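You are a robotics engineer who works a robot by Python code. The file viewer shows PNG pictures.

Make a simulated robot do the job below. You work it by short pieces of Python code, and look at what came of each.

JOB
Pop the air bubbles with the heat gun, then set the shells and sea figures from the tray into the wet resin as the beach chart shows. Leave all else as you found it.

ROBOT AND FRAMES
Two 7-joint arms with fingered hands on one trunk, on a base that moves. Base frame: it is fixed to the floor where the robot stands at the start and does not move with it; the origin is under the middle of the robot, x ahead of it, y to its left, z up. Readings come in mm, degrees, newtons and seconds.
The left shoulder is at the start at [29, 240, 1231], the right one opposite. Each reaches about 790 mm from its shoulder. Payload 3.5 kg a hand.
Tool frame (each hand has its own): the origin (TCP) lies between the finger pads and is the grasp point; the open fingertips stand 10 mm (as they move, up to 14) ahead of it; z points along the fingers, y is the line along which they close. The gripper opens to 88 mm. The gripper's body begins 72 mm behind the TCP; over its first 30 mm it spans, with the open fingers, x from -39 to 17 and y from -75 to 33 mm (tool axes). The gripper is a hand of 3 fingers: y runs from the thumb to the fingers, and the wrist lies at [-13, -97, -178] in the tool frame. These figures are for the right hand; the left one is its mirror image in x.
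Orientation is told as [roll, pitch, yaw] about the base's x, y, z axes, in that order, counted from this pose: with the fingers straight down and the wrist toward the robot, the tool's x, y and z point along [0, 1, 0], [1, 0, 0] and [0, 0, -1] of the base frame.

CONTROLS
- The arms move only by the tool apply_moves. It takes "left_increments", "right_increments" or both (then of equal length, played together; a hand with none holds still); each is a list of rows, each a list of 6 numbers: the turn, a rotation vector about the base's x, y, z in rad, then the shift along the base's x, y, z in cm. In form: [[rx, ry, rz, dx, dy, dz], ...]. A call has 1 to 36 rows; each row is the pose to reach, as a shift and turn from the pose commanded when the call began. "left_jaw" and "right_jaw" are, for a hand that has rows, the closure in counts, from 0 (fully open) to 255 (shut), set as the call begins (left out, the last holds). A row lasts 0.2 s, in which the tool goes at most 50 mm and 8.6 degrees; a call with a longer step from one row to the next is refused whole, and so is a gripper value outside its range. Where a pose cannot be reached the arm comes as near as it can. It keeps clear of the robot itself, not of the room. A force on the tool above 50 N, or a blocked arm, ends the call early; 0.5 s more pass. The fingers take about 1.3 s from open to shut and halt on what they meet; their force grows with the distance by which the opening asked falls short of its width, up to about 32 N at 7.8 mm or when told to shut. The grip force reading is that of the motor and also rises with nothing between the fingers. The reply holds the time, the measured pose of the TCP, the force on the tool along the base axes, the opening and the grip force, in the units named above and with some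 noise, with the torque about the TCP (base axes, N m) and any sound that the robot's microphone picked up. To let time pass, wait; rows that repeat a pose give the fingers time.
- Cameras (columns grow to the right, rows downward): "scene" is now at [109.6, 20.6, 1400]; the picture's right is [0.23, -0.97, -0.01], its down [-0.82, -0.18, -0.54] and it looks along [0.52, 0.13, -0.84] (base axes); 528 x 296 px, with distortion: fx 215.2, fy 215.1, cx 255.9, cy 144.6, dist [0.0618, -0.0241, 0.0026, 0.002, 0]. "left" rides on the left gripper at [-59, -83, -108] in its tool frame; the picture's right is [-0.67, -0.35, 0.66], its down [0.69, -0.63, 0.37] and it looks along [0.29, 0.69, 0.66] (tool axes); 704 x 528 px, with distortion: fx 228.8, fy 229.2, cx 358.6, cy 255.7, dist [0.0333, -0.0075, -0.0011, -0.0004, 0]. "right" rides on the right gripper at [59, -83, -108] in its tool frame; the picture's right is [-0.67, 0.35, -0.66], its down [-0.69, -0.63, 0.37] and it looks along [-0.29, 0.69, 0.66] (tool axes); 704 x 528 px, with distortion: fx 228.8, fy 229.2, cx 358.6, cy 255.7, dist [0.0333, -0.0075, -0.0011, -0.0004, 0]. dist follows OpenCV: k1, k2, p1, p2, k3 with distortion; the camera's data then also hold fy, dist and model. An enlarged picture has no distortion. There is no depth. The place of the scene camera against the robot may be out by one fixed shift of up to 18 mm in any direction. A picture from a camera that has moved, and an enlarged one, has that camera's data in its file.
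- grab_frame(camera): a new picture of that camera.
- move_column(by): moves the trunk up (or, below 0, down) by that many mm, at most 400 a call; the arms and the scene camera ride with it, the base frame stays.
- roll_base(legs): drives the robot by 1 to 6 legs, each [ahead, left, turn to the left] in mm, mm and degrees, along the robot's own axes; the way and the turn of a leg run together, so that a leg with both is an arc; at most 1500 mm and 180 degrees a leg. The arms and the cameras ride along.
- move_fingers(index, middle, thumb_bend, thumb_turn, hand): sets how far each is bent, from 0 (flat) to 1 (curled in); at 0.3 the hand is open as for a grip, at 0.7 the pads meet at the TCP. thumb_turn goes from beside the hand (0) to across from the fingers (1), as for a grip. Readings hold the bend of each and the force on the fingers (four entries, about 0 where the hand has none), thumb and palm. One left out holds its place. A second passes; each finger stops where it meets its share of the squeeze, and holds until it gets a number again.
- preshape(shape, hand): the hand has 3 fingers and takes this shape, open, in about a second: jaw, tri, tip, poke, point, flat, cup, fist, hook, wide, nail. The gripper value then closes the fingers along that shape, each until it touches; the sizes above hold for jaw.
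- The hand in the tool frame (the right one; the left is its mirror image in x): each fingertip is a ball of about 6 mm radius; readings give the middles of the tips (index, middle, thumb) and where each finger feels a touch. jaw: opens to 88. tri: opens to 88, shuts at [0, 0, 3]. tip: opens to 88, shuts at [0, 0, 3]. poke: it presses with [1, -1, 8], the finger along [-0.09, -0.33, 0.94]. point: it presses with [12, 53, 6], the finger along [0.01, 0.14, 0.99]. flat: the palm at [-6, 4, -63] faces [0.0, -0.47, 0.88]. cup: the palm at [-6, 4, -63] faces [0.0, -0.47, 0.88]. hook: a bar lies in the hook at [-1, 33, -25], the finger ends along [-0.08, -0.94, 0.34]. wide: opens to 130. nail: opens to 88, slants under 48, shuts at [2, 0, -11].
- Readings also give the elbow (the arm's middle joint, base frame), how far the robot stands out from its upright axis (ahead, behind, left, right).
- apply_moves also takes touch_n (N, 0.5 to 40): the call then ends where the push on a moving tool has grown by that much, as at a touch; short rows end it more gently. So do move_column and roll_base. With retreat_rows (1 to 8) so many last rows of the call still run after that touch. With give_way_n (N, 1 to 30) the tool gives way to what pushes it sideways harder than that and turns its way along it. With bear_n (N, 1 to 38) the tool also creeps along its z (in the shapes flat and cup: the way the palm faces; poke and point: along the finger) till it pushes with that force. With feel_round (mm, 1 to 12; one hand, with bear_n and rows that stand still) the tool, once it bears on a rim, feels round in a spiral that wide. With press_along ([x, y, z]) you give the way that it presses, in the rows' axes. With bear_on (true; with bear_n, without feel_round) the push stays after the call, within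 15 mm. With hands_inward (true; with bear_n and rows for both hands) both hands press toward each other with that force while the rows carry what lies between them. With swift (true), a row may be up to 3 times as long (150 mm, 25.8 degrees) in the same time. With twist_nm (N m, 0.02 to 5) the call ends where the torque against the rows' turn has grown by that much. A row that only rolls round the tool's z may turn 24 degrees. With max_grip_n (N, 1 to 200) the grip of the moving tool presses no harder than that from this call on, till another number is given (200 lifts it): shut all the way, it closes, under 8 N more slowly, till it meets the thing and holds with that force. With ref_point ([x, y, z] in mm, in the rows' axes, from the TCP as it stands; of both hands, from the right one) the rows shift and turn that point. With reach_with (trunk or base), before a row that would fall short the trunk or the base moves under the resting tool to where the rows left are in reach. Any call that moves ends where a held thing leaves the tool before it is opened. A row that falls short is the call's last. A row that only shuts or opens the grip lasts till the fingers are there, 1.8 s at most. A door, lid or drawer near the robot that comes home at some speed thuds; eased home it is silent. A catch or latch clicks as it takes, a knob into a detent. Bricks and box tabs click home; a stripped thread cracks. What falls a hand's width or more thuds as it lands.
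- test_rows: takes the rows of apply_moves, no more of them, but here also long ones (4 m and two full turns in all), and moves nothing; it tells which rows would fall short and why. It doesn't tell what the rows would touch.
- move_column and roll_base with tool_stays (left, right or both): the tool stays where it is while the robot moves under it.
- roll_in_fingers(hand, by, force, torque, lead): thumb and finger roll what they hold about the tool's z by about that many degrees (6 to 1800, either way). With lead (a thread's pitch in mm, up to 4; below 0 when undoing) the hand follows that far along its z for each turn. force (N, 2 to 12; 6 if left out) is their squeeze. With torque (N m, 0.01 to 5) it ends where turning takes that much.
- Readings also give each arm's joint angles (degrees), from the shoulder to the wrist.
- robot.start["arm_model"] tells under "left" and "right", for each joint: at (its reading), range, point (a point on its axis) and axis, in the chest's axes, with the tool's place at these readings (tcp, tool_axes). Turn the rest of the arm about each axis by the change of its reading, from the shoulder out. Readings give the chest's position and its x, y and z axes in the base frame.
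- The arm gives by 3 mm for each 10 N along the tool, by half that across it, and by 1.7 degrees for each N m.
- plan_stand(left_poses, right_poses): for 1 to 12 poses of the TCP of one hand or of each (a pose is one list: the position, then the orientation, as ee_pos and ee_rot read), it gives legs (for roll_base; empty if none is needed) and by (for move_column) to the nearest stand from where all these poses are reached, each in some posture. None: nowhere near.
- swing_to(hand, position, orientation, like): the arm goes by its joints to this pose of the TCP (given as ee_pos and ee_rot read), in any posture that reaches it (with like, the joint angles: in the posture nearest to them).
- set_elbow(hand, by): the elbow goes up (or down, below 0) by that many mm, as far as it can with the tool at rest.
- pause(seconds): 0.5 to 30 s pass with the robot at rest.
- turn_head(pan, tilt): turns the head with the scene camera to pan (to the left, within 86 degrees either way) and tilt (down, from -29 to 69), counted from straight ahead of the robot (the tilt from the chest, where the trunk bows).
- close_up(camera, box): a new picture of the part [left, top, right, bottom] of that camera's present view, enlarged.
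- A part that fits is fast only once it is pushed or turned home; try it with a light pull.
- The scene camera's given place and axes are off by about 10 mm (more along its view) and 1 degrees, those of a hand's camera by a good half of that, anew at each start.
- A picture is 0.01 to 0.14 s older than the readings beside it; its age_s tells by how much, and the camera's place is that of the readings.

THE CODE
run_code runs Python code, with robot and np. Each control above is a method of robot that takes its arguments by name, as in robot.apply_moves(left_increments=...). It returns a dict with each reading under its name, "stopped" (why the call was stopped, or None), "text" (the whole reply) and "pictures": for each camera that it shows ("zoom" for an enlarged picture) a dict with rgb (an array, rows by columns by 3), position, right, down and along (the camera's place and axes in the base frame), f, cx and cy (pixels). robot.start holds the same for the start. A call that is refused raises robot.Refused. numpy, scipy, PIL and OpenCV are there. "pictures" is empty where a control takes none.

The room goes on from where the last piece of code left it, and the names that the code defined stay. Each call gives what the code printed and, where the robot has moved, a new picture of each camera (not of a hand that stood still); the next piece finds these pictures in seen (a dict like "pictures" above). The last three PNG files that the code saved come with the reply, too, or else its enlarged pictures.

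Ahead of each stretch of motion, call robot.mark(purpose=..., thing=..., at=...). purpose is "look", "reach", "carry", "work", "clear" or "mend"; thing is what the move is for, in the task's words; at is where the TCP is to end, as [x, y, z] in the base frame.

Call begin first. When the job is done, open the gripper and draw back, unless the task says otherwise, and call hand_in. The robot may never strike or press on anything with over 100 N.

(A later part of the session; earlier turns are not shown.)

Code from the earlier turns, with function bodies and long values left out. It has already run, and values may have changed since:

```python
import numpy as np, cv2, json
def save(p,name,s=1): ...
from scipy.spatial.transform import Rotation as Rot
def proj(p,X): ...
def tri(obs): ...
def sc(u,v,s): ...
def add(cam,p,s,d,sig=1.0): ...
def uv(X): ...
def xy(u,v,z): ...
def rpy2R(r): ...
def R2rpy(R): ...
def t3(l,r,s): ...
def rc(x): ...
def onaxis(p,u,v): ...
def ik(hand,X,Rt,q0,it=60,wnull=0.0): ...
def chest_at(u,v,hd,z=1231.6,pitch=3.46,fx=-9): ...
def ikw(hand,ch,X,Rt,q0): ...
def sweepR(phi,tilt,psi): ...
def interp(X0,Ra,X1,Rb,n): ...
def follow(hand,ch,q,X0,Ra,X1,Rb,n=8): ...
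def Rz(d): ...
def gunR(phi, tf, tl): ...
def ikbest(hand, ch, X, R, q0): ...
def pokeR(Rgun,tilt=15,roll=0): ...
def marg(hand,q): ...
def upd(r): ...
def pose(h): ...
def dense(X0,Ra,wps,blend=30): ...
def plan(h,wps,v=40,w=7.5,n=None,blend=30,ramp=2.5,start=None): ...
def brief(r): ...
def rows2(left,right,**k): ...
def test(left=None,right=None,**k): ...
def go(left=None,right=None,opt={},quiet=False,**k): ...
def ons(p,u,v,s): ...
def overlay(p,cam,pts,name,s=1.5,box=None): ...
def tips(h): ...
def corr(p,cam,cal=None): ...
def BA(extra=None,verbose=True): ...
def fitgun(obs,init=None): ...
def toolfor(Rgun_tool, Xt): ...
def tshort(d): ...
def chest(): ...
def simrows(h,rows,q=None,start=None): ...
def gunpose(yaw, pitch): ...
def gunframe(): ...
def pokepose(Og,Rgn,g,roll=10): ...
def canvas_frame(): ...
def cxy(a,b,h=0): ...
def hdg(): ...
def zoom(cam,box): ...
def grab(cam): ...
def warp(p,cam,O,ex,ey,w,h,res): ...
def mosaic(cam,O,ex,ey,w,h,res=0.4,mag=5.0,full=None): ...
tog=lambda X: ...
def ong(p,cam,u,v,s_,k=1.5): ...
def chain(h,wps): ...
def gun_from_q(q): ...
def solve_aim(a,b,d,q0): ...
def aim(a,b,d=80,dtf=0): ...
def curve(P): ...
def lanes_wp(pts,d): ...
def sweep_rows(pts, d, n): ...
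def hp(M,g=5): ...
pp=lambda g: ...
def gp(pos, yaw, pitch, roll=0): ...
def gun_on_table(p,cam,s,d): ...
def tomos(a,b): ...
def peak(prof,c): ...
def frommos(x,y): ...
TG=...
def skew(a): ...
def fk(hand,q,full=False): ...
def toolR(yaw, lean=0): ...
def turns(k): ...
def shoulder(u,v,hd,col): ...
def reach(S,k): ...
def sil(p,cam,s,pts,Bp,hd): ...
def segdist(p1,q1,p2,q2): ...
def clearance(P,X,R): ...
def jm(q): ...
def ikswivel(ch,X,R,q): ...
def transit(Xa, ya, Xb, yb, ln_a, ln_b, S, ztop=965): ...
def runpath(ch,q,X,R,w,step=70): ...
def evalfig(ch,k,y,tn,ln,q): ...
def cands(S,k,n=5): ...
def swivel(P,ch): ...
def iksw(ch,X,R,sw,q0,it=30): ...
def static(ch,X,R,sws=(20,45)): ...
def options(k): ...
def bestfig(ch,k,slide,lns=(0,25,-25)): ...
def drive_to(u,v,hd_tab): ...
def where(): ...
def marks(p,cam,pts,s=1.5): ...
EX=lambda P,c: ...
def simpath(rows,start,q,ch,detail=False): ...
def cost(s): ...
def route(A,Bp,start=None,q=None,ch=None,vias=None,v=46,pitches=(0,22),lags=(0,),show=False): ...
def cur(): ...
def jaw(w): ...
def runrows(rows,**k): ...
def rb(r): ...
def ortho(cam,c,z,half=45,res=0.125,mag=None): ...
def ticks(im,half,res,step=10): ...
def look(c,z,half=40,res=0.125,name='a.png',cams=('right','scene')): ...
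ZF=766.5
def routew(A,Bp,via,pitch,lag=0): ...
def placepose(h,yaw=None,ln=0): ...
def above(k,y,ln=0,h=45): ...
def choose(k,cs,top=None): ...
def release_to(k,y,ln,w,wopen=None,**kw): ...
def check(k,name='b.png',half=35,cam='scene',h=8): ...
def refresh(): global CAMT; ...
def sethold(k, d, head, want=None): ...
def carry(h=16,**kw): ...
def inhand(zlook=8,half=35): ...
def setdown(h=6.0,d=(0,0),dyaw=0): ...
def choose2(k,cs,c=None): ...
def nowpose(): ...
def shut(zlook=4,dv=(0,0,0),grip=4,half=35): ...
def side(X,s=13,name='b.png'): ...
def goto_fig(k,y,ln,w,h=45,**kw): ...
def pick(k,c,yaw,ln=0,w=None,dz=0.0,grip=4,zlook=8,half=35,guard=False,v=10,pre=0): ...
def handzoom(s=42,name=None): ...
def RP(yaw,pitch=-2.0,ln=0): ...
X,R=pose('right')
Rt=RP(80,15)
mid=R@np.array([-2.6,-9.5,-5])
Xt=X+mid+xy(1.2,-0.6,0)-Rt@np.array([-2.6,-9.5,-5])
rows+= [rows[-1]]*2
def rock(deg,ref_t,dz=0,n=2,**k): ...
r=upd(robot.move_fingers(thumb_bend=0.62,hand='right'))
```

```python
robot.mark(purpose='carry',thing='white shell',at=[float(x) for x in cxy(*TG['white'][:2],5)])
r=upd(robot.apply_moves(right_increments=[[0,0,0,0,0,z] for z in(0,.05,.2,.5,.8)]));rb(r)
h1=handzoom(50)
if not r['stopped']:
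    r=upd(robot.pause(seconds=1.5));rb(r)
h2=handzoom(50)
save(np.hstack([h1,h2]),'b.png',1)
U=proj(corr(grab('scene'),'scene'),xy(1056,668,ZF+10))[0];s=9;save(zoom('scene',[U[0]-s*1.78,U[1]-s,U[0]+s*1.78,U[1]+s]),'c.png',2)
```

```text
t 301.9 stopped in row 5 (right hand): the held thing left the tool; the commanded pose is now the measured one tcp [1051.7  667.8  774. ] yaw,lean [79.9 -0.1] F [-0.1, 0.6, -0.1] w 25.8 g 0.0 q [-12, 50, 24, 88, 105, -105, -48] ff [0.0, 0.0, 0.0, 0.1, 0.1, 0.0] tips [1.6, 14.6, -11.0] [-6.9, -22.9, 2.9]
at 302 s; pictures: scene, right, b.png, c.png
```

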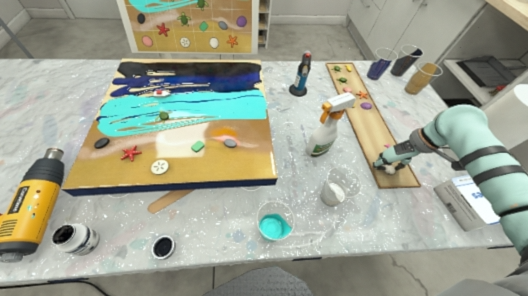

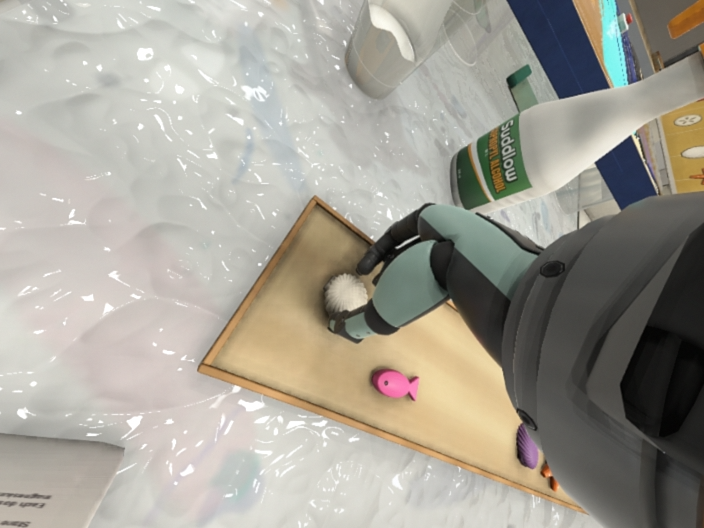

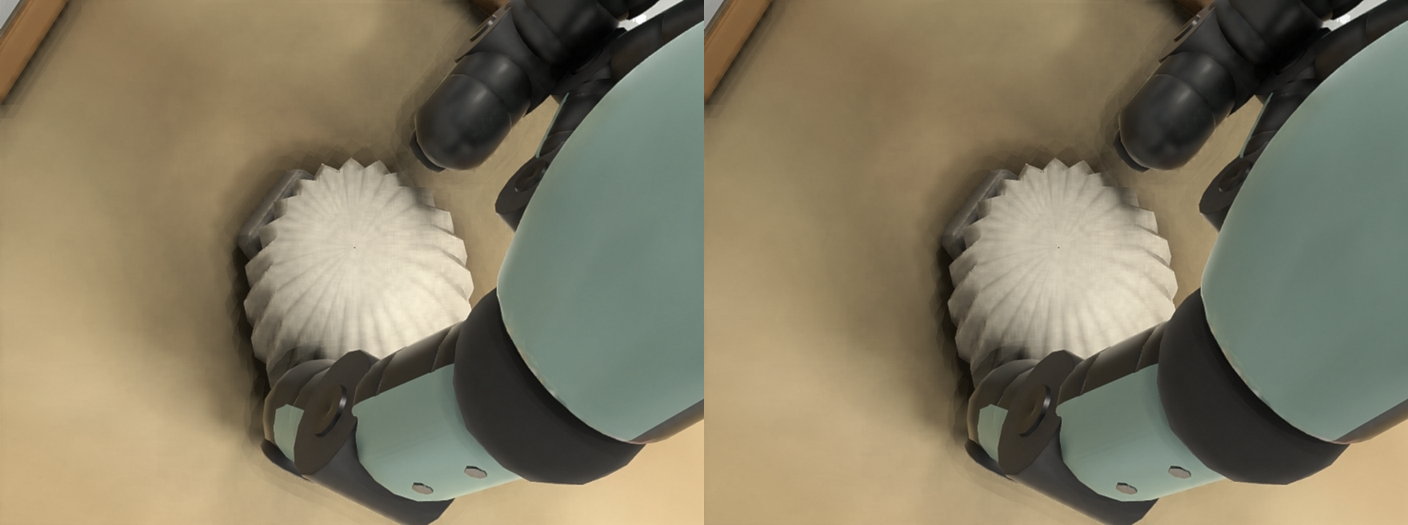

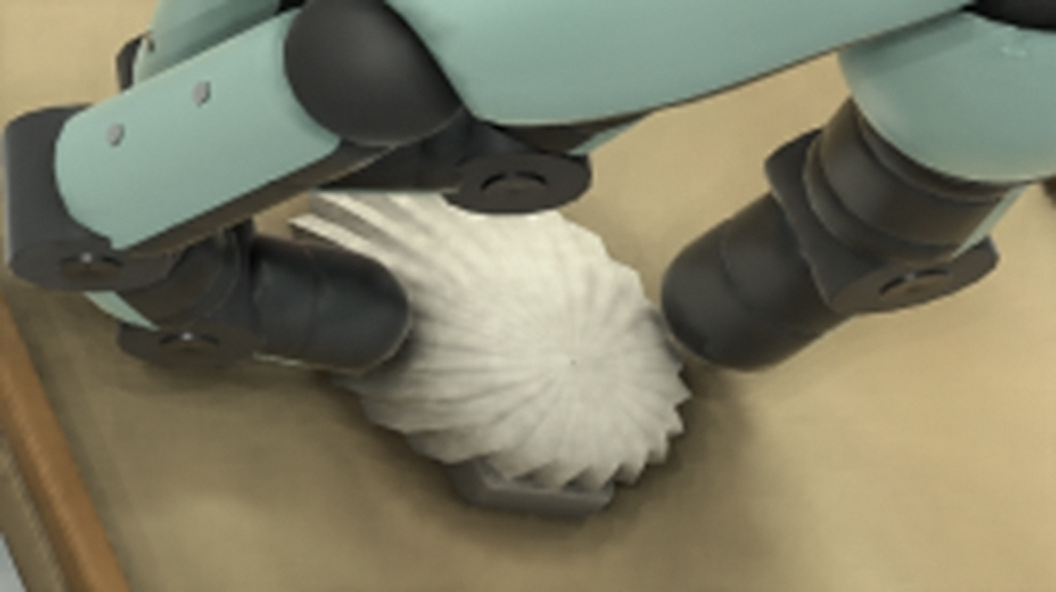

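```python
robot.mark(purpose='mend',thing='white shell',at=[float(x) for x in xy(1033,673,ZF+9)])
Xn,Rn=pose('right');Rt=RP(72,0)
r=go(right=[(Xn+[0,0,12],Rn),(xy(1033,673,ZF+30),Rt)],v=10,w=8,blend=5,opt=dict(max_grip_n=30),quiet=True);rb(r)
r=upd(robot.preshape(shape='poke',hand='right'));rb(r);print(r['right_bend'],r['right_fingertips'])
r=upd(robot.move_fingers(thumb_bend=0.28,thumb_turn=1.0,hand='right'));rb(r);print(r['right_bend'],r['right_shape'],r['right_fingertips'])
X,R=pose('right');print([uv(t) for t in tips('right')])
U=proj(corr(grab('scene'),'scene'),X+xy(20,0,0))[0];s=15;save(zoom('scene',[U[0]-s*1.78,U[1]-s,U[0]+s*1.78,U[1]+s]),'c.png',2)
look((1056,669),ZF+4,half=40)
```

```text
t 303.4 None tcp [1033.5  672.8  795. ] yaw,lean [72.1  0.2] F [0.0, 0.0, 0.0] w 26.2 g 0.1 q [-13, 47, 31, 85, 119, -103, -49] ff [0.0, 0.0, 0.0, 0.0, 0.0, 0.0] tips [1.6, 14.6, -11.0] [-6.9, -22.9, 2.9]
t 305.0 None tcp [1033.5  672.8  795. ] yaw,lean [72.1  0.2] F [-0.6, 0.4, 0.2] w 0.0 g 0.0 q [-13, 47, 31, 85, 119, -103, -49] ff [0.1, 0.1, 0.0, 0.0, 0.1, 0.0] tips [1.6, 2.5, 3.3] [9.5, 1.1, -31.2]
[0.69, 0.9, 1.0, 0.93] [[1.6, 2.5, 3.3], [-6.9, -3.4, -36.3], [9.5, 1.1, -31.2]]
t 306.3 None tcp [1033.5  672.8  795. ] yaw,lean [72.1  0.2] F [-0.5, 1.1, 0.5] w 14.6 g 0.1 q [-13, 47, 31, 85, 119, -103, -49] ff [0.0, 0.0, 0.0, 0.1, 0.0, 0.1] tips [2.4, -2.1, 2.0] [1.7, -32.7, 2.0]
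[0.71, 0.93, 0.49, 0.99] fingers [[2.4, -2.1, 2.0], [-8.1, -3.0, -38.5], [1.7, -32.7, 2.0]]
[array([1034.8,  669.8,  793. ]), array([1038.6,  679.5,  833.5]), array([1064.1,  661.1,  793.2])]
at 306 s; pictures: scene, right, c.png, a.png
```

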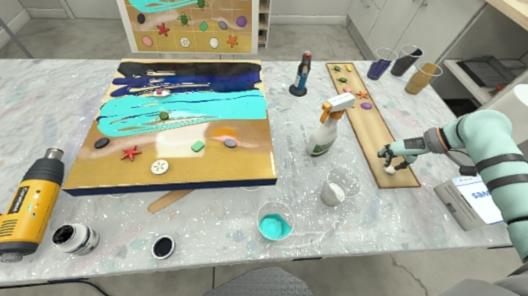

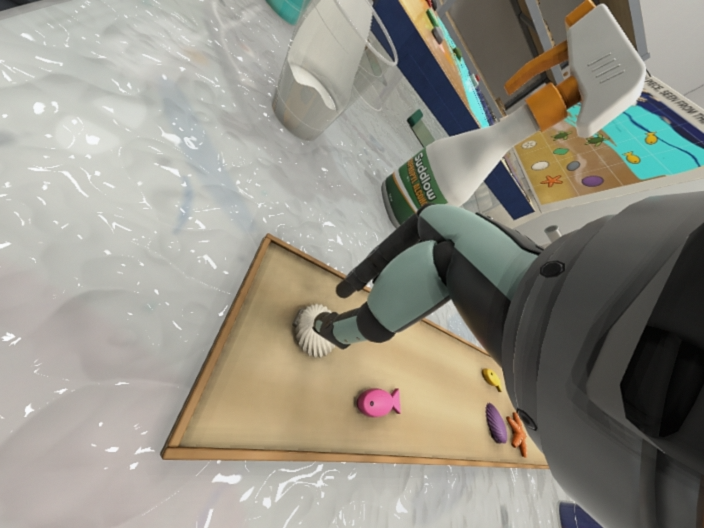

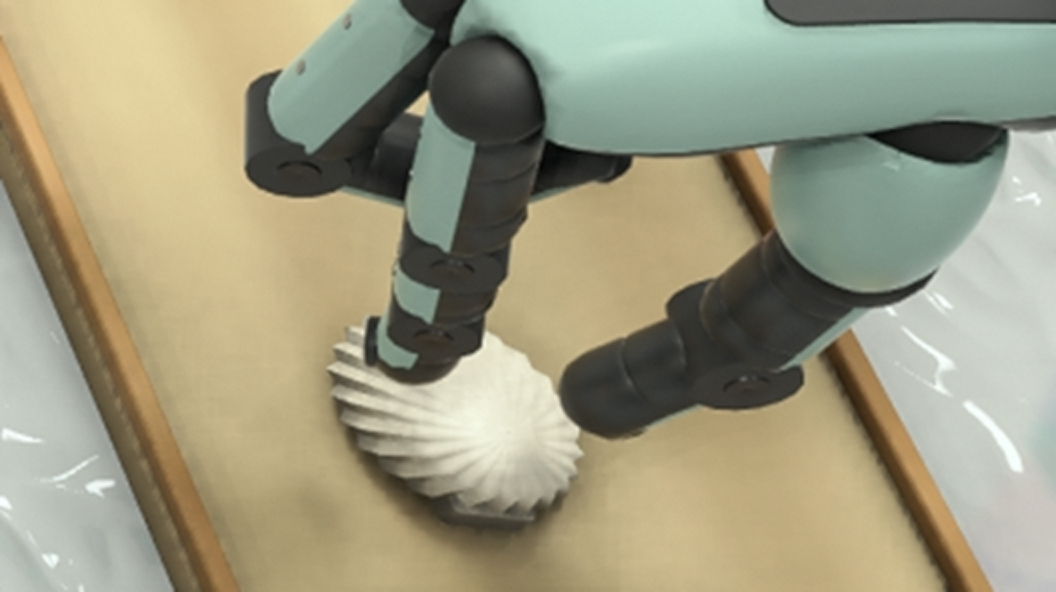

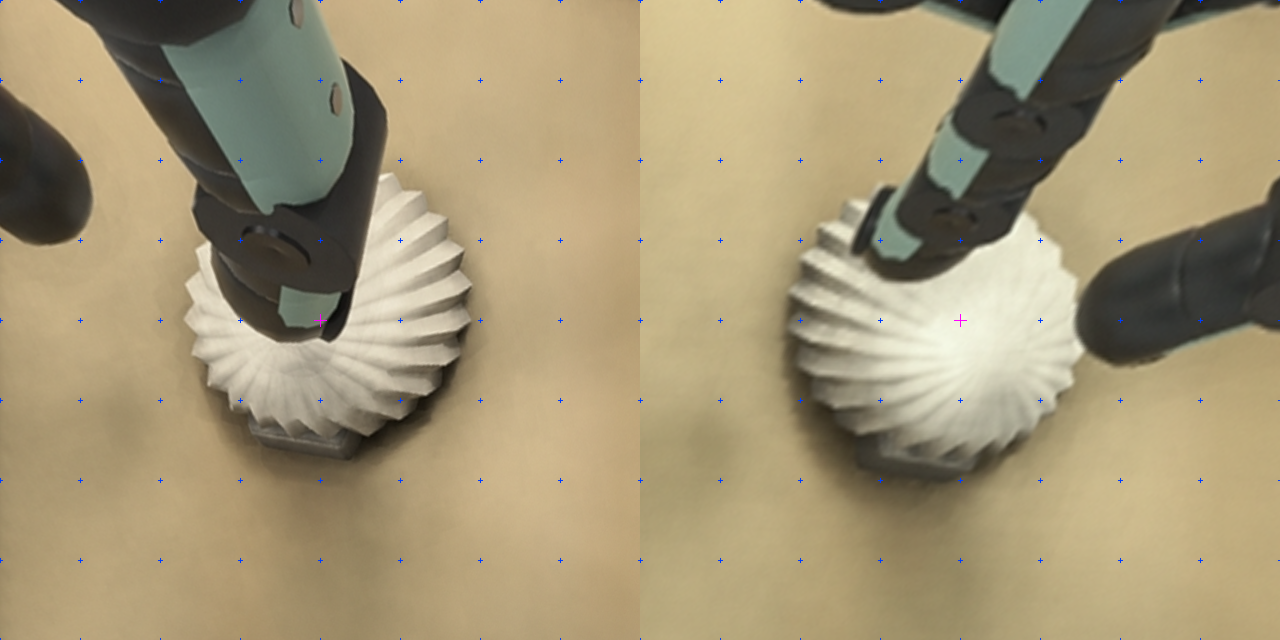

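```python
r=upd(robot.move_fingers(thumb_bend=0.22,hand='right'));rb(r);print(r['right_bend'],r['right_shape'],r['right_fingertips'])
r=upd(robot.apply_moves(right_increments=[[0,0,0,0,0,z] for z in(-.2,-.45,-.6)]));rb(r);print(r['right_bend'],r['right_shape'],r['right_fingertips'])
X,R=pose('right');print([uv(t) for t in tips('right')])
U=proj(corr(grab('scene'),'scene'),X+xy(20,0,0))[0];s=15;save(zoom('scene',[U[0]-s*1.78,U[1]-s,U[0]+s*1.78,U[1]+s]),'c.png',2)
look((1056,670),ZF+4,half=40)
```

```text
t 307.3 None tcp [1033.5  672.8  795. ] yaw,lean [72.1  0.2] F [0.0, -0.5, -0.6] w 38.6 g 0.0 q [-13, 47, 31, 85, 119, -103, -49] ff [0.0, 0.0, 0.1, 0.0, 0.0, 0.0] tips [2.4, -2.1, 2.0] [0.8, -54.8, -0.6]
[0.71, 0.93, 0.28, 0.97] fingers [[2.4, -2.1, 2.0], [-8.1, -3.0, -38.5], [0.8, -54.8, -0.6]]
t 308.2 None tcp [1033.3  673.9  790.4] yaw,lean [72.1  0.2] F [0.0, -0.1, 0.8] w 39.1 g 0.0 q [-13, 47, 31, 84, 118, -103, -50] ff [0.0, 0.0, 0.1, 0.0, 0.0, 0.0] tips [1.8, -1.1, 2.4] [0.8, -54.8, -0.6]
[0.71, 0.93, 0.27, 0.97] fingers [[1.8, -1.1, 2.4], [-8.1, -3.0, -38.5], [0.8, -54.8, -0.6]]
[array([1033.8,  671.9,  788. ]), array([1038.4,  680.7,  828.9]), array([1085.2,  656.3,  791.3])]
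at 308 s; pictures: scene, right, c.png, a.png
```

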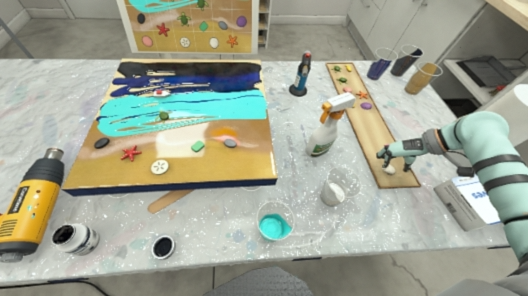

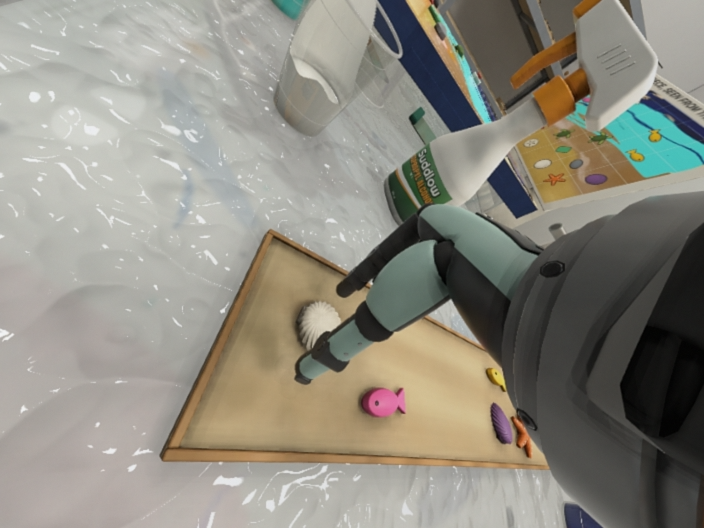

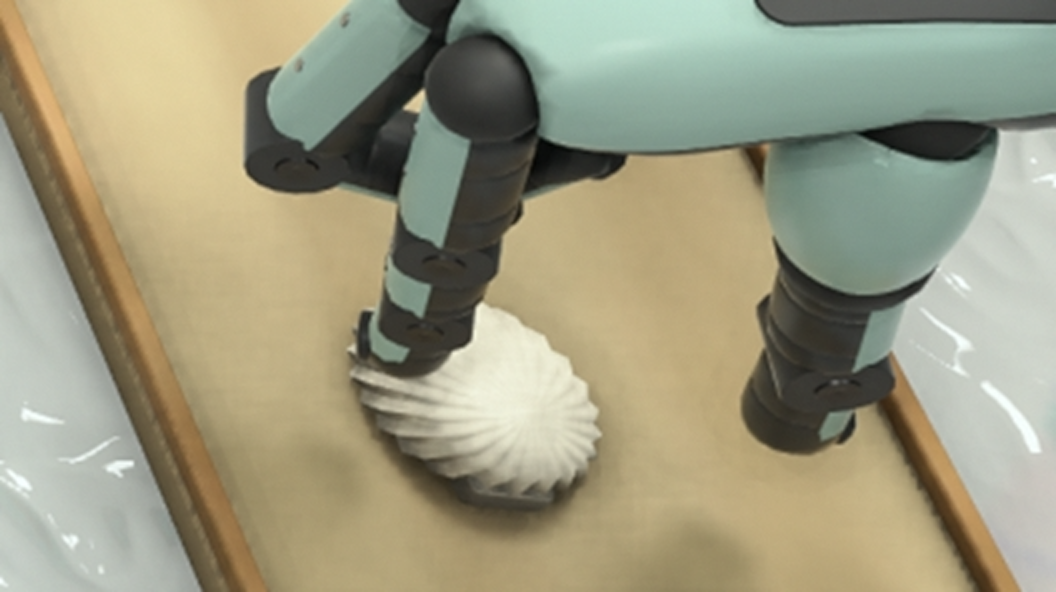

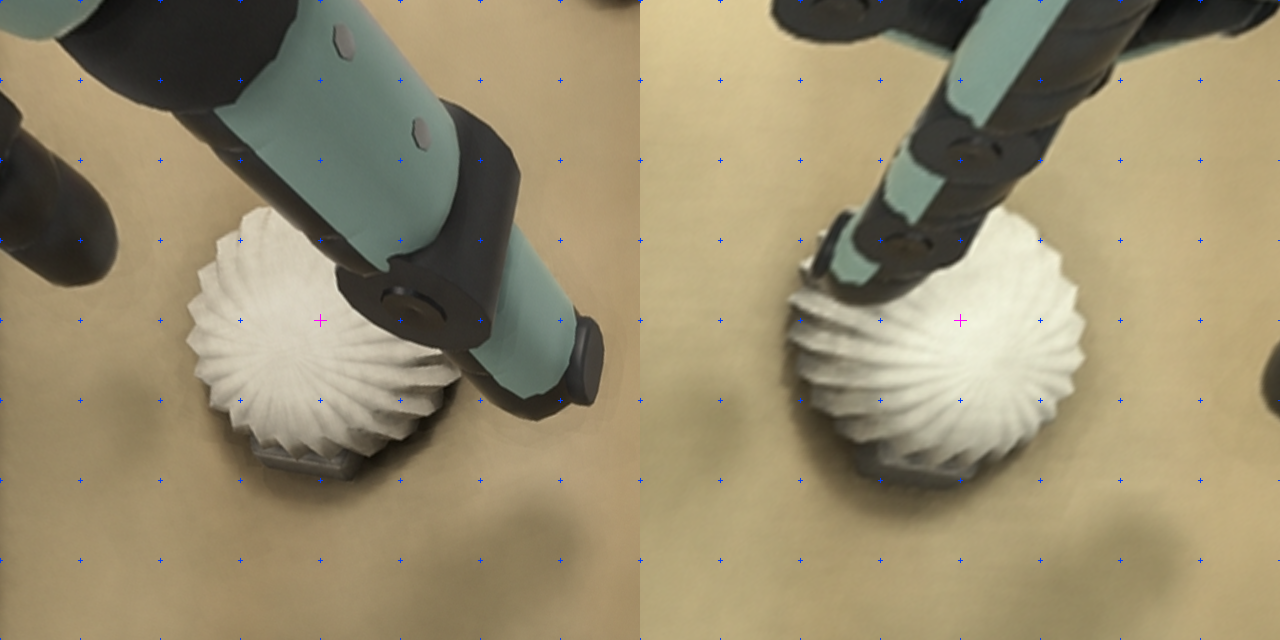

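```python
Rt=RP(81.5,-1);Xt=xy(1032.2,672.9,ZF+5.6)-Rt@np.array([1.8,-1.1,2.4])
rows=plan('right',[(Xt+[0,0,7],Rt),(Xt,Rt)],v=4,w=5,ramp=1.5,blend=2);rows+=[rows[-1]]*2
r=upd(robot.apply_moves(right_increments=rows,bear_n=1.5,max_grip_n=3));rb(r);print([uv(t) for t in tips('right')])
r=upd(robot.move_fingers(thumb_bend=0.5,hand='right'));rb(r);print(r['right_bend'],r['right_fingertips']);print([uv(t) for t in tips('right')])
look((1056,670),ZF+4,half=40);h0=handzoom(60,'b.png')
```

```text
t 310.1 None tcp [1030.9  674.3  775.1] yaw,lean [81.3  0. ] F [0.7, 1.0, 3.8] w 40.2 g 1.2 q [-9, 48, 27, 77, 122, -108, -58] ff [3.5, 0.0, 0.1, 0.1, 0.0, 0.1] tips [1.8, -1.1, 2.4] [0.2, -56.5, -0.3] right_touch: [[5.5, 0.9, 8.9], -, -]
[array([1031.6,  672.4,  772.7]), array([1035.9,  681.7,  813.5]), array([1086.7,  665.6,  774.1])]
t 311.0 None tcp [1031.   674.3  775.1] yaw,lean [81.3  0. ] F [0.9, 0.5, 4.5] w 34.0 g 2.1 q [-9, 48, 27, 77, 122, -108, -58] ff [3.4, 0.1, 0.1, 0.0, 0.3, 0.1] tips [2.4, -0.9, 1.8] [-1.7, -50.1, 2.8] right_touch: [[4.2, 1.8, 9.1], -, [-2.3, -49.1, 8.0]]
[0.72, 0.93, 0.31, 0.99] [[2.4, -0.9, 1.8], [-8.1, -3.0, -38.5], [-1.7, -50.1, 2.8]]
[array([1031.4,  671.8,  773.3]), array([1036. ,  681.7,  813.5]), array([1080.7,  668.4,  771.2])]
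at 311 s; pictures: scene, right, a.png, b.png
```

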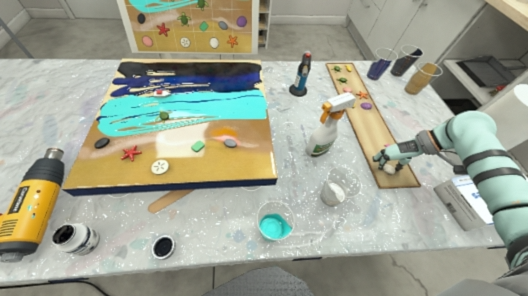

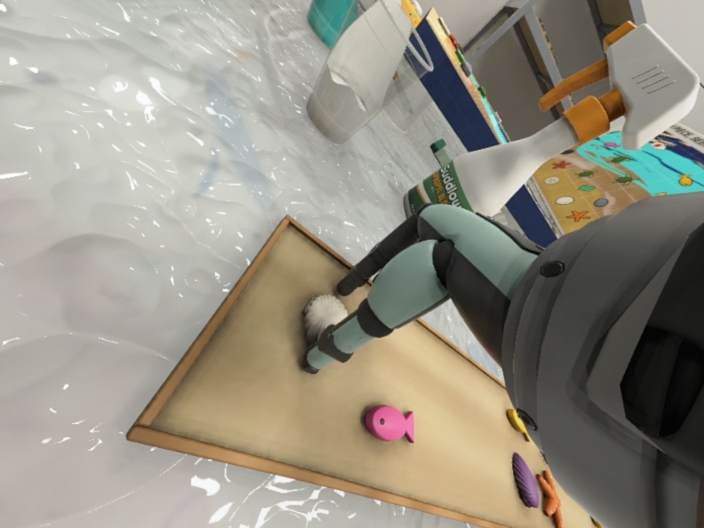

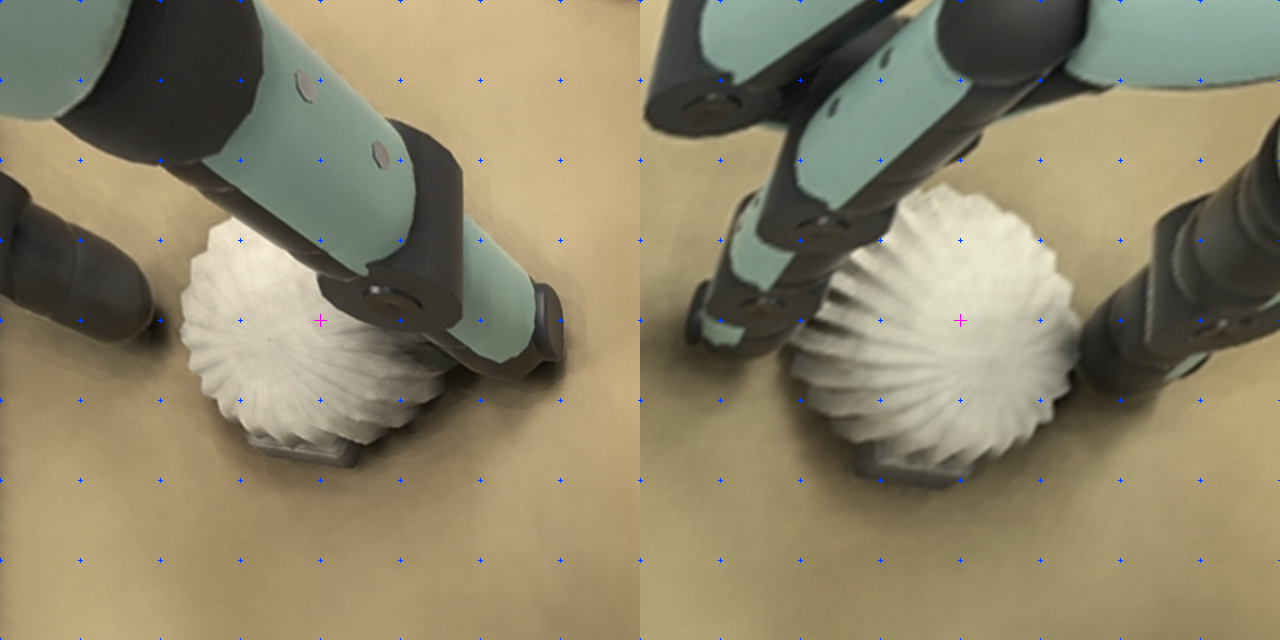

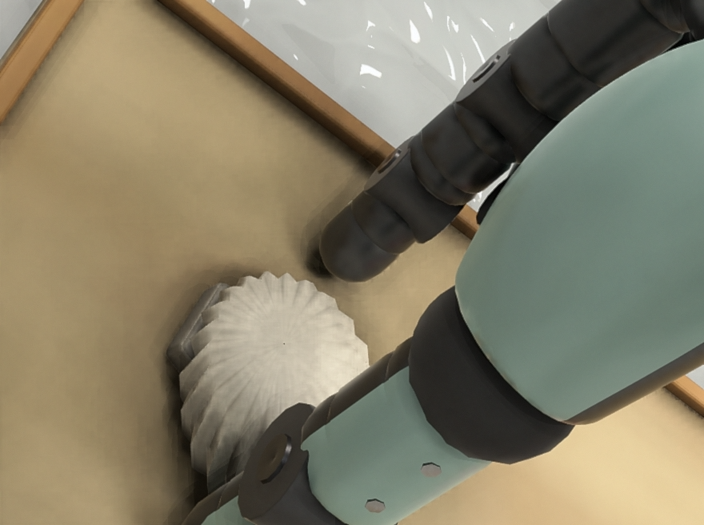

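```python
r=upd(robot.apply_moves(right_increments=[[0,0,0,0,0,.06]]*4));rb(r);print([uv(t) for t in tips('right')])
r=upd(robot.pause(seconds=0.8));rb(r);print([uv(t) for t in tips('right')])
look((1055,670),ZF+4,half=40);h0=handzoom(60,'b.png')
```

```text
t 311.7 stopped in row 2 (right hand): the held thing left the tool; the commanded pose is now the measured one tcp [1031.7  674.6  775.2] yaw,lean [81.2 -0.2] F [-0.6, 0.3, 0.8] w 33.1 g 0.6 q [-9, 48, 27, 77, 123, -108, -58] ff [1.0, 0.1, 0.0, 0.0, 0.2, 0.1] tips [2.4, -0.9, 1.8] [-3.7, -48.3, 0.4] right_touch: [[5.2, 2.3, 9.2], -, -]
[array([1032.1,  672.1,  773.4]), array([1036.7,  682.2,  813.6]), array([1079.9,  670.9,  773.8])]
t 312.6 None tcp [1031.9  674.8  775.4] yaw,lean [81.2 -0.2] F [0.2, -0.9, 1.9] w 28.9 g 1.7 q [-9, 48, 27, 77, 122, -108, -58] ff [1.2, 0.1, 0.1, 0.1, 1.6, 0.0] tips [2.4, -0.9, 1.8] [-1.8, -42.5, 1.8] right_touch: [[2.7, -1.7, 7.3], -, [-1.9, -41.9, 7.0]]
[array([1032.4,  672.3,  773.6]), array([1036.8,  682.3,  813.8]), array([1074.1,  670.1,  772.8])]
at 313 s; pictures: scene, right, a.png, b.png
```

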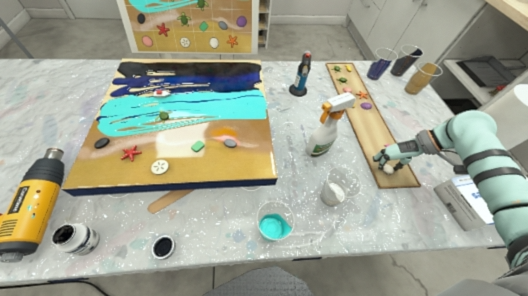

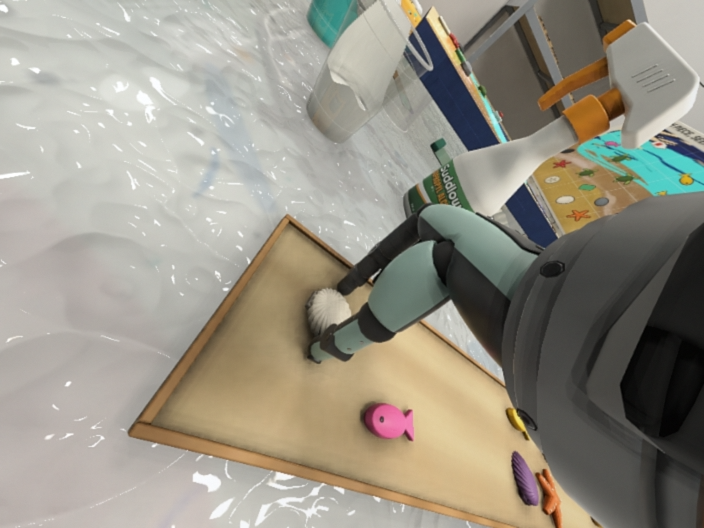

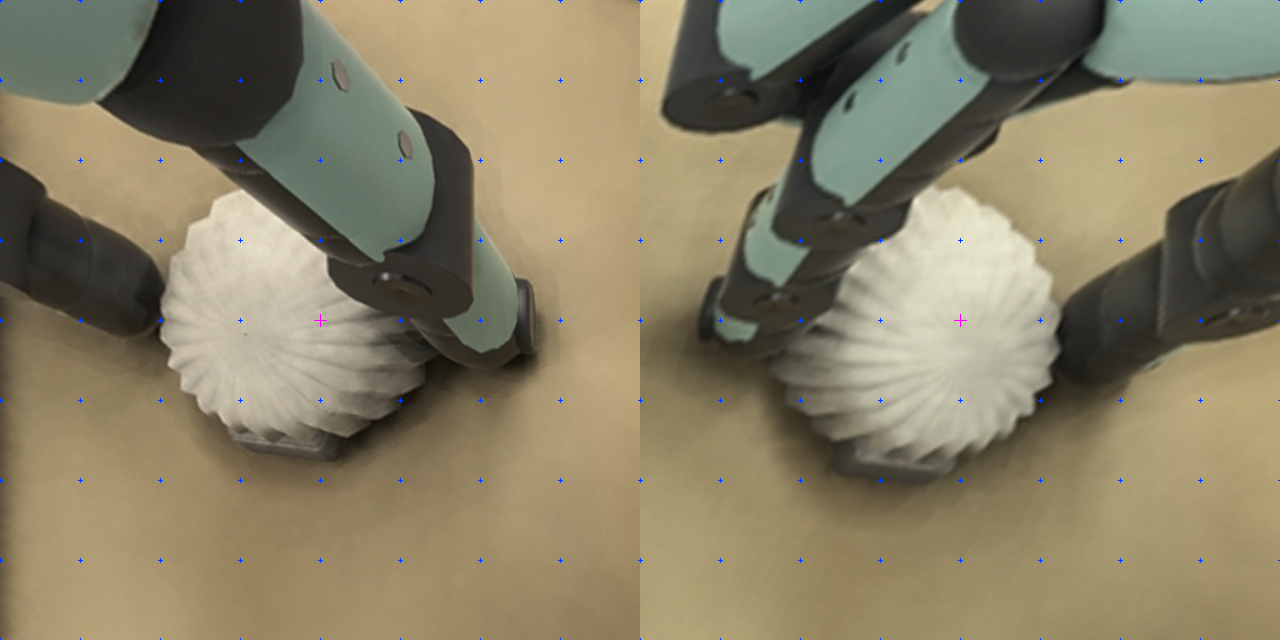

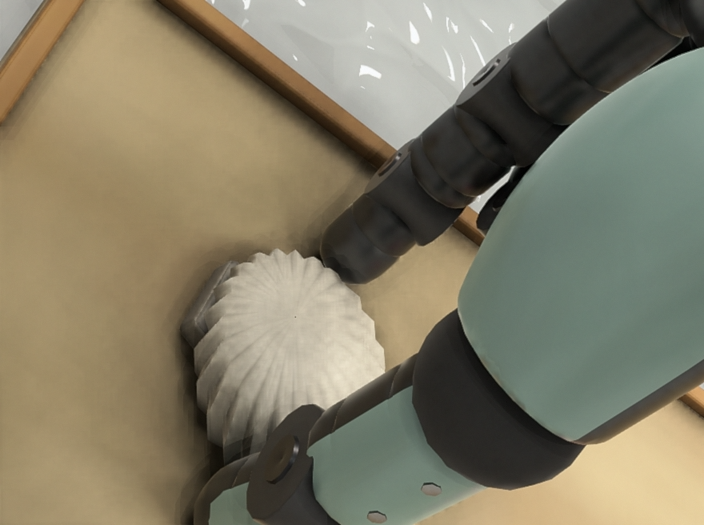

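```python
r=upd(robot.apply_moves(right_increments=[[0,0,0,0,0,.03]]*2,max_grip_n=4));rb(r)
r=upd(robot.move_fingers(thumb_bend=0.55,hand='right'));rb(r);print([uv(t) for t in tips('right')])
look((1054,670),ZF+4,half=40);h0=handzoom(60,'b.png')
```

```text
t 313.5 stopped in row 2 (right hand): the held thing left the tool; the commanded pose is now the measured one tcp [1031.8  674.7  775.5] yaw,lean [81.2 -0.2] F [-0.4, -0.7, 1.4] w 29.2 g 1.7 q [-9, 48, 27, 77, 122, -108, -58] ff [0.9, 0.0, 0.0, 0.0, 1.8, 0.0] tips [1.5, 0.8, 2.5] [-2.1, -42.7, 3.3] right_touch: [[2.9, -1.9, 7.9], -, [-1.1, -43.1, 7.1]]
t 314.9 None tcp [1031.5  674.9  775.6] yaw,lean [81.2 -0.2] F [0.3, 0.3, 1.3] w 28.3 g 1.7 q [-9, 48, 27, 77, 122, -108, -58] ff [0.8, 0.1, 0.1, 0.0, 2.5, 0.0] tips [1.5, 0.8, 2.5] [-2.5, -42.1, 3.3] right_touch: [[2.0, -3.0, 5.2], -, [-2.1, -42.5, 7.3]]
[array([1030.4,  673.5,  773.1]), array([1036.5,  682.4,  814. ]), array([1073.4,  670.9,  771.5])]
at 315 s; pictures: scene, a.png, b.png
```

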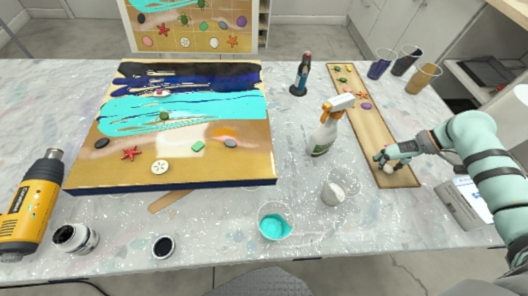

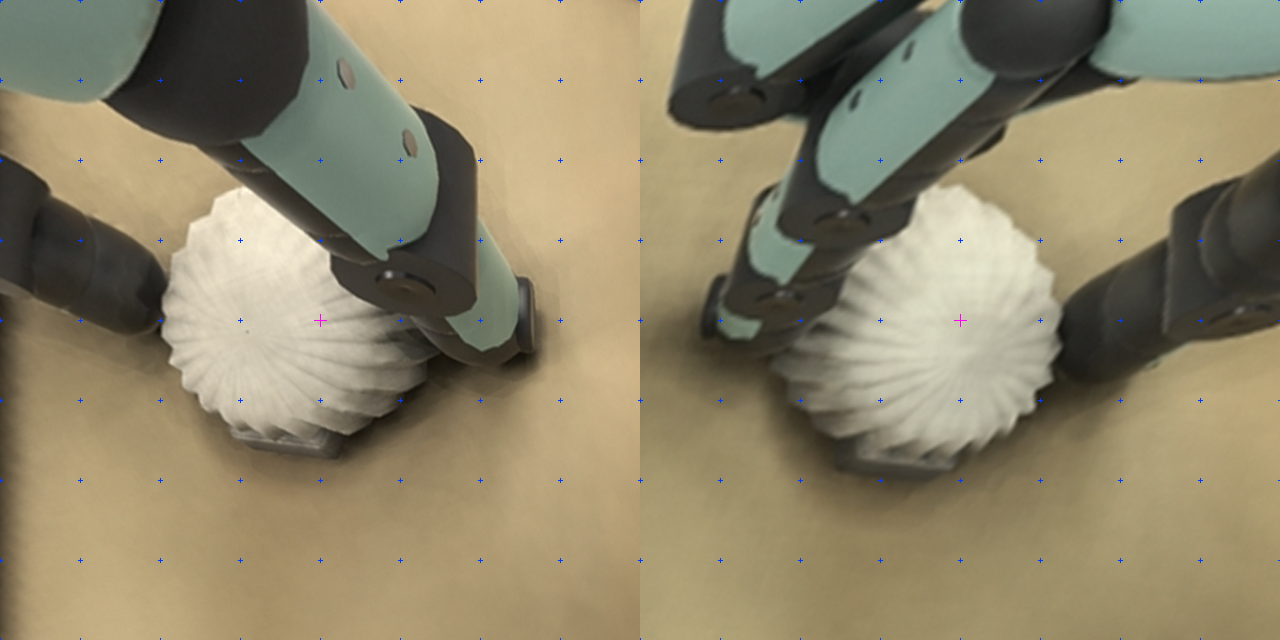

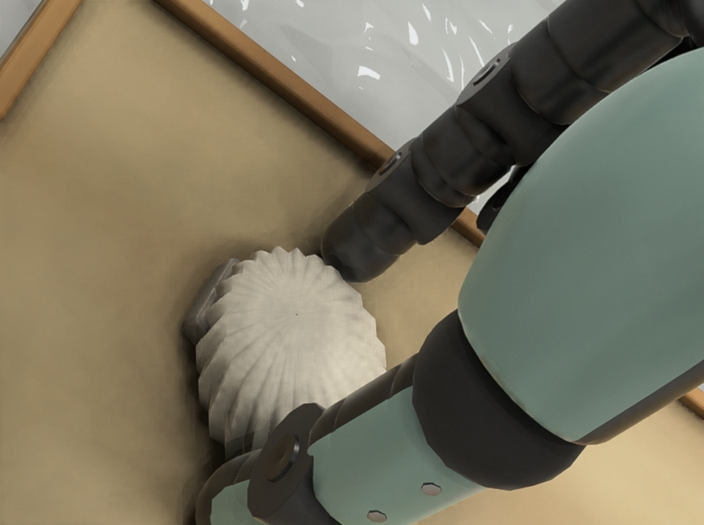

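```python
look((1046,630),ZF,half=40,name='a.png');look((1046,630),ZF+4.3,half=40,name='b.png')
print(uv(np.array(grab('right')['position'])),uv(np.array(grab('scene')['position'])))
choose2('white',[(90,-2,-8)],c=(1046,628))
```

```text
[1106.7  604.7  880. ] [ 610.5  366.8 1343.6]
(90, 88, -8) 16 in {'err': 0.2, 'cl': (30, 'cam', 'box'), 'jm': (31, 5), 'dq': 3, 'sw': 67, 'j6': 109, 'n': 7} [ -12.   53.   23.   76.  132. -118.  -57.] 
      out {'err': 0.3, 'cl': (41, 'upper', 'cup'), 'jm': (12, 5), 'dq': 14, 'sw': 49, 'j6': 92, 'n': 22}
at 315 s; pictures: a.png, b.png
```

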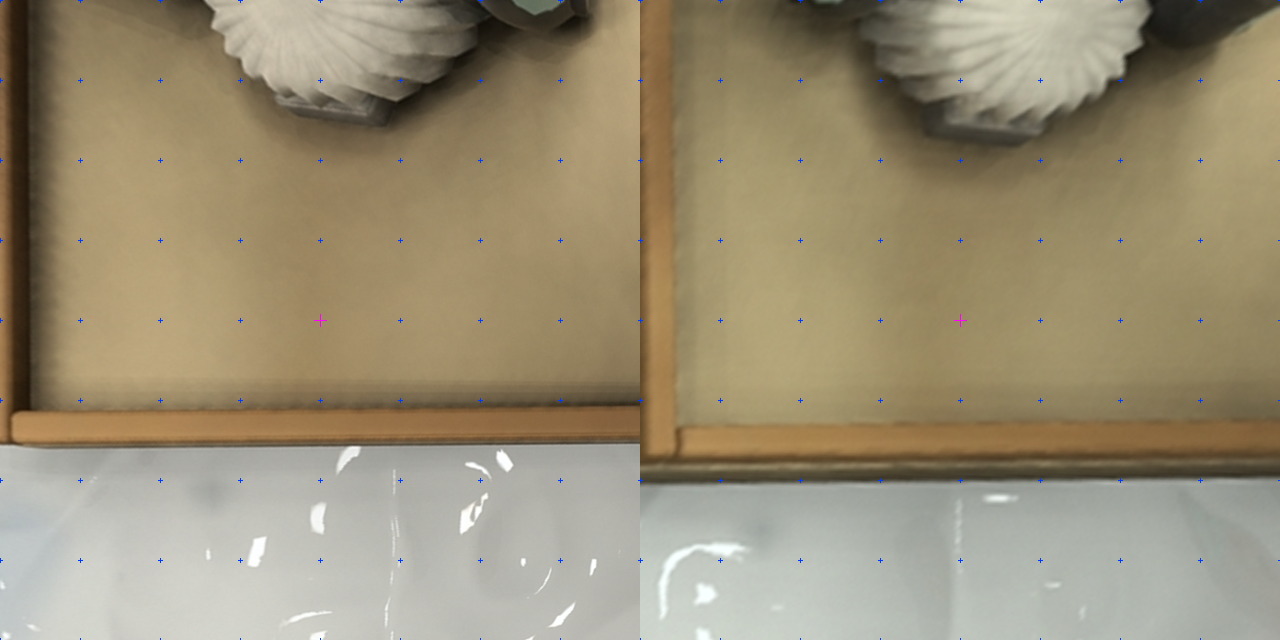

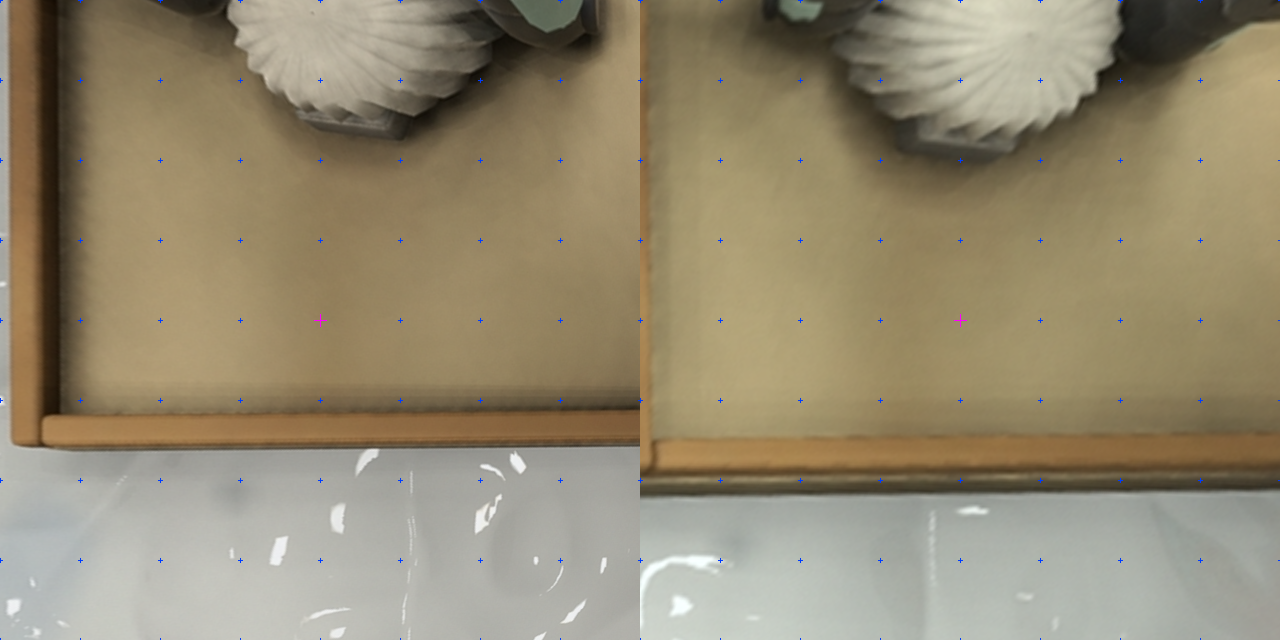

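```python
r=upd(robot.apply_moves(right_increments=[[0,0,0,0,0,z] for z in(.06,.1,.14,.25,.5,.8)]));rb(r)
h1=handzoom(60)
if not r['stopped']:
    r=upd(robot.pause(seconds=1.5));rb(r)
h2=handzoom(60)
save(np.hstack([h1,h2]),'b.png',1)
U=proj(corr(grab('scene'),'scene'),xy(1052,670,ZF+10))[0];s=9;save(zoom('scene',[U[0]-s*1.78,U[1]-s,U[0]+s*1.78,U[1]+s]),'c.png',2)
```

```text
t 316.9 stopped in row 6 (right hand): the held thing left the tool; the commanded pose is now the measured one tcp [1029.9  675.1  780.1] yaw,lean [81.2 -0.2] F [-0.5, -0.9, 0.0] w 25.2 g 0.1 q [-9, 49, 28, 78, 123, -108, -57] ff [0.1, 0.0, 0.0, 0.0, 0.1, 0.0] tips [2.4, -0.5, 1.8] [-2.1, -39.7, 1.5]
at 317 s; pictures: scene, right, b.png, c.png
```

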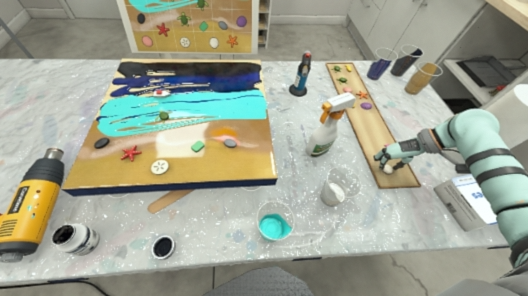

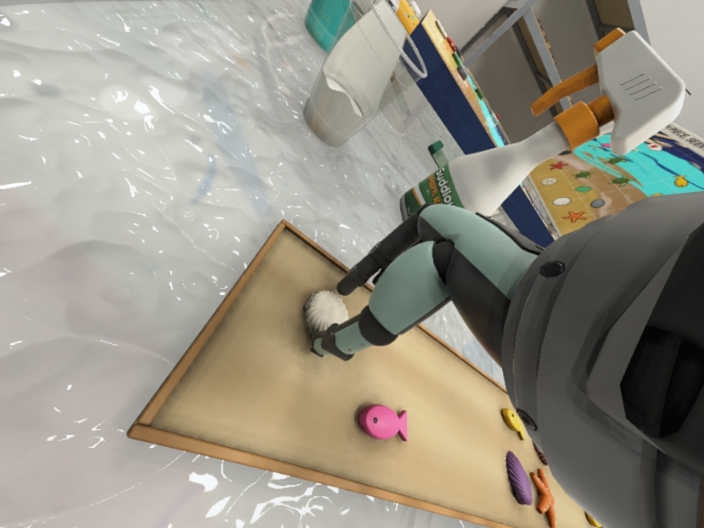

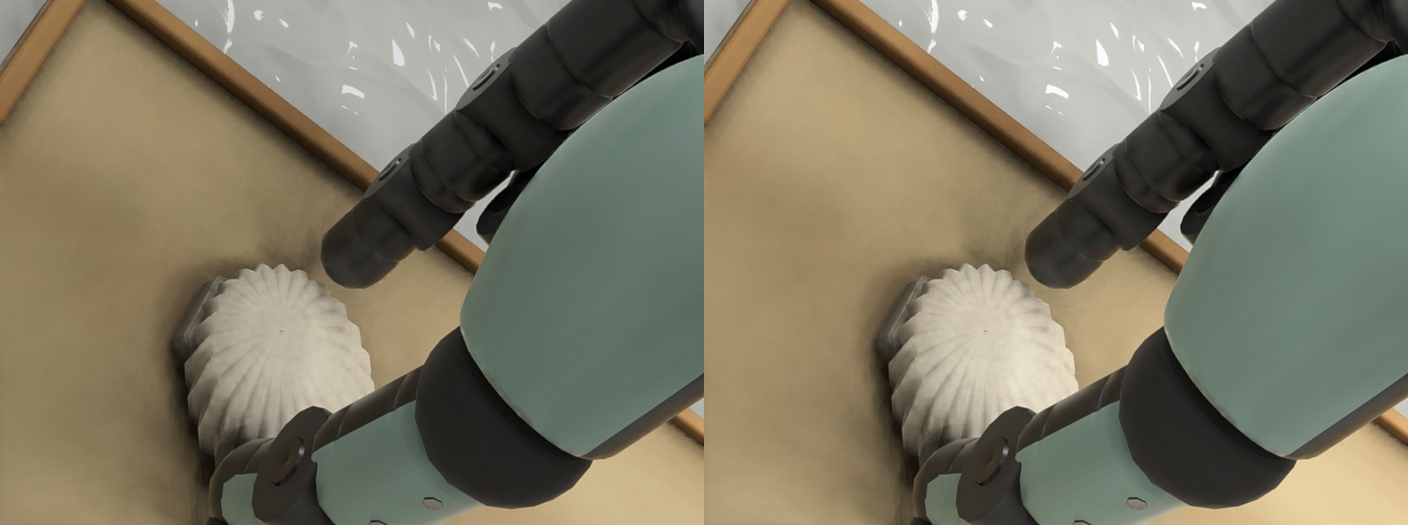

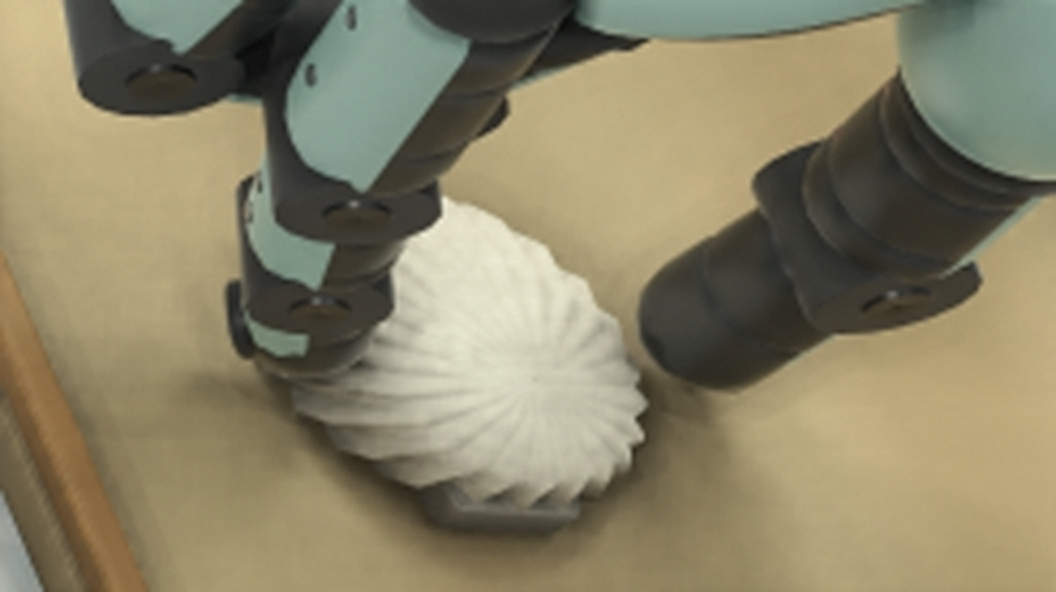

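```python
robot.mark(purpose='mend',thing='white shell',at=[float(x) for x in xy(1050.8,670.7,ZF+10)])
Xn,Rn=pose('right')
r=go(right=[(Xn+[0,0,9],Rn),(xy(1045,672,ZF+28),RP(50,0))],v=10,w=8.3,blend=5,ramp=1.5,opt=dict(max_grip_n=30),quiet=True);rb(r)
r=upd(robot.preshape(shape='tip',hand='right'));rb(r)
r=go(right=[(xy(1050.8,671.0,ZF+22),RP(-8,0))],v=10,w=8.3,ramp=1.5,opt=dict(right_jaw=jaw(39)),quiet=True);rb(r)
look((1051,672),ZF+2,half=35,res=35/320)
```

```text
t 318.6 None tcp [1046.5  671.1  795.3] yaw,lean [49.8  0.1] F [0.1, 0.2, 0.1] w 25.2 g 0.1 q [-19, 43, 35, 92, 108, -88, -37] ff [0.0, 0.0, 0.0, 0.1, 0.0, 0.1] tips [2.4, -0.5, 1.8] [-2.1, -39.7, 1.5]
t 319.5 None tcp [1046.4  671.2  795.2] yaw,lean [50.   0.2] F [0.0, -0.1, 0.0] w 79.7 g 0.0 q [-19, 43, 35, 91, 108, -88, -37] ff [0.0, 0.1, 0.0, 0.1, 0.0, 0.1] tips [0.2, 43.8, 4.1] [0.3, -48.5, 1.8]
t 321.5 None tcp [1050.4  671.5  789.1] yaw,lean [-8.2 -0.2] F [-0.5, -0.4, -0.3] w 38.5 g 0.0 q [-19, 25, 38, 112, 58, -78, 23] ff [0.0, 0.1, 0.0, 0.1, 0.0, 0.1] tips [0.2, 24.9, 3.2] [0.1, -25.6, 1.8]
at 321 s; pictures: scene, right, a.png
```

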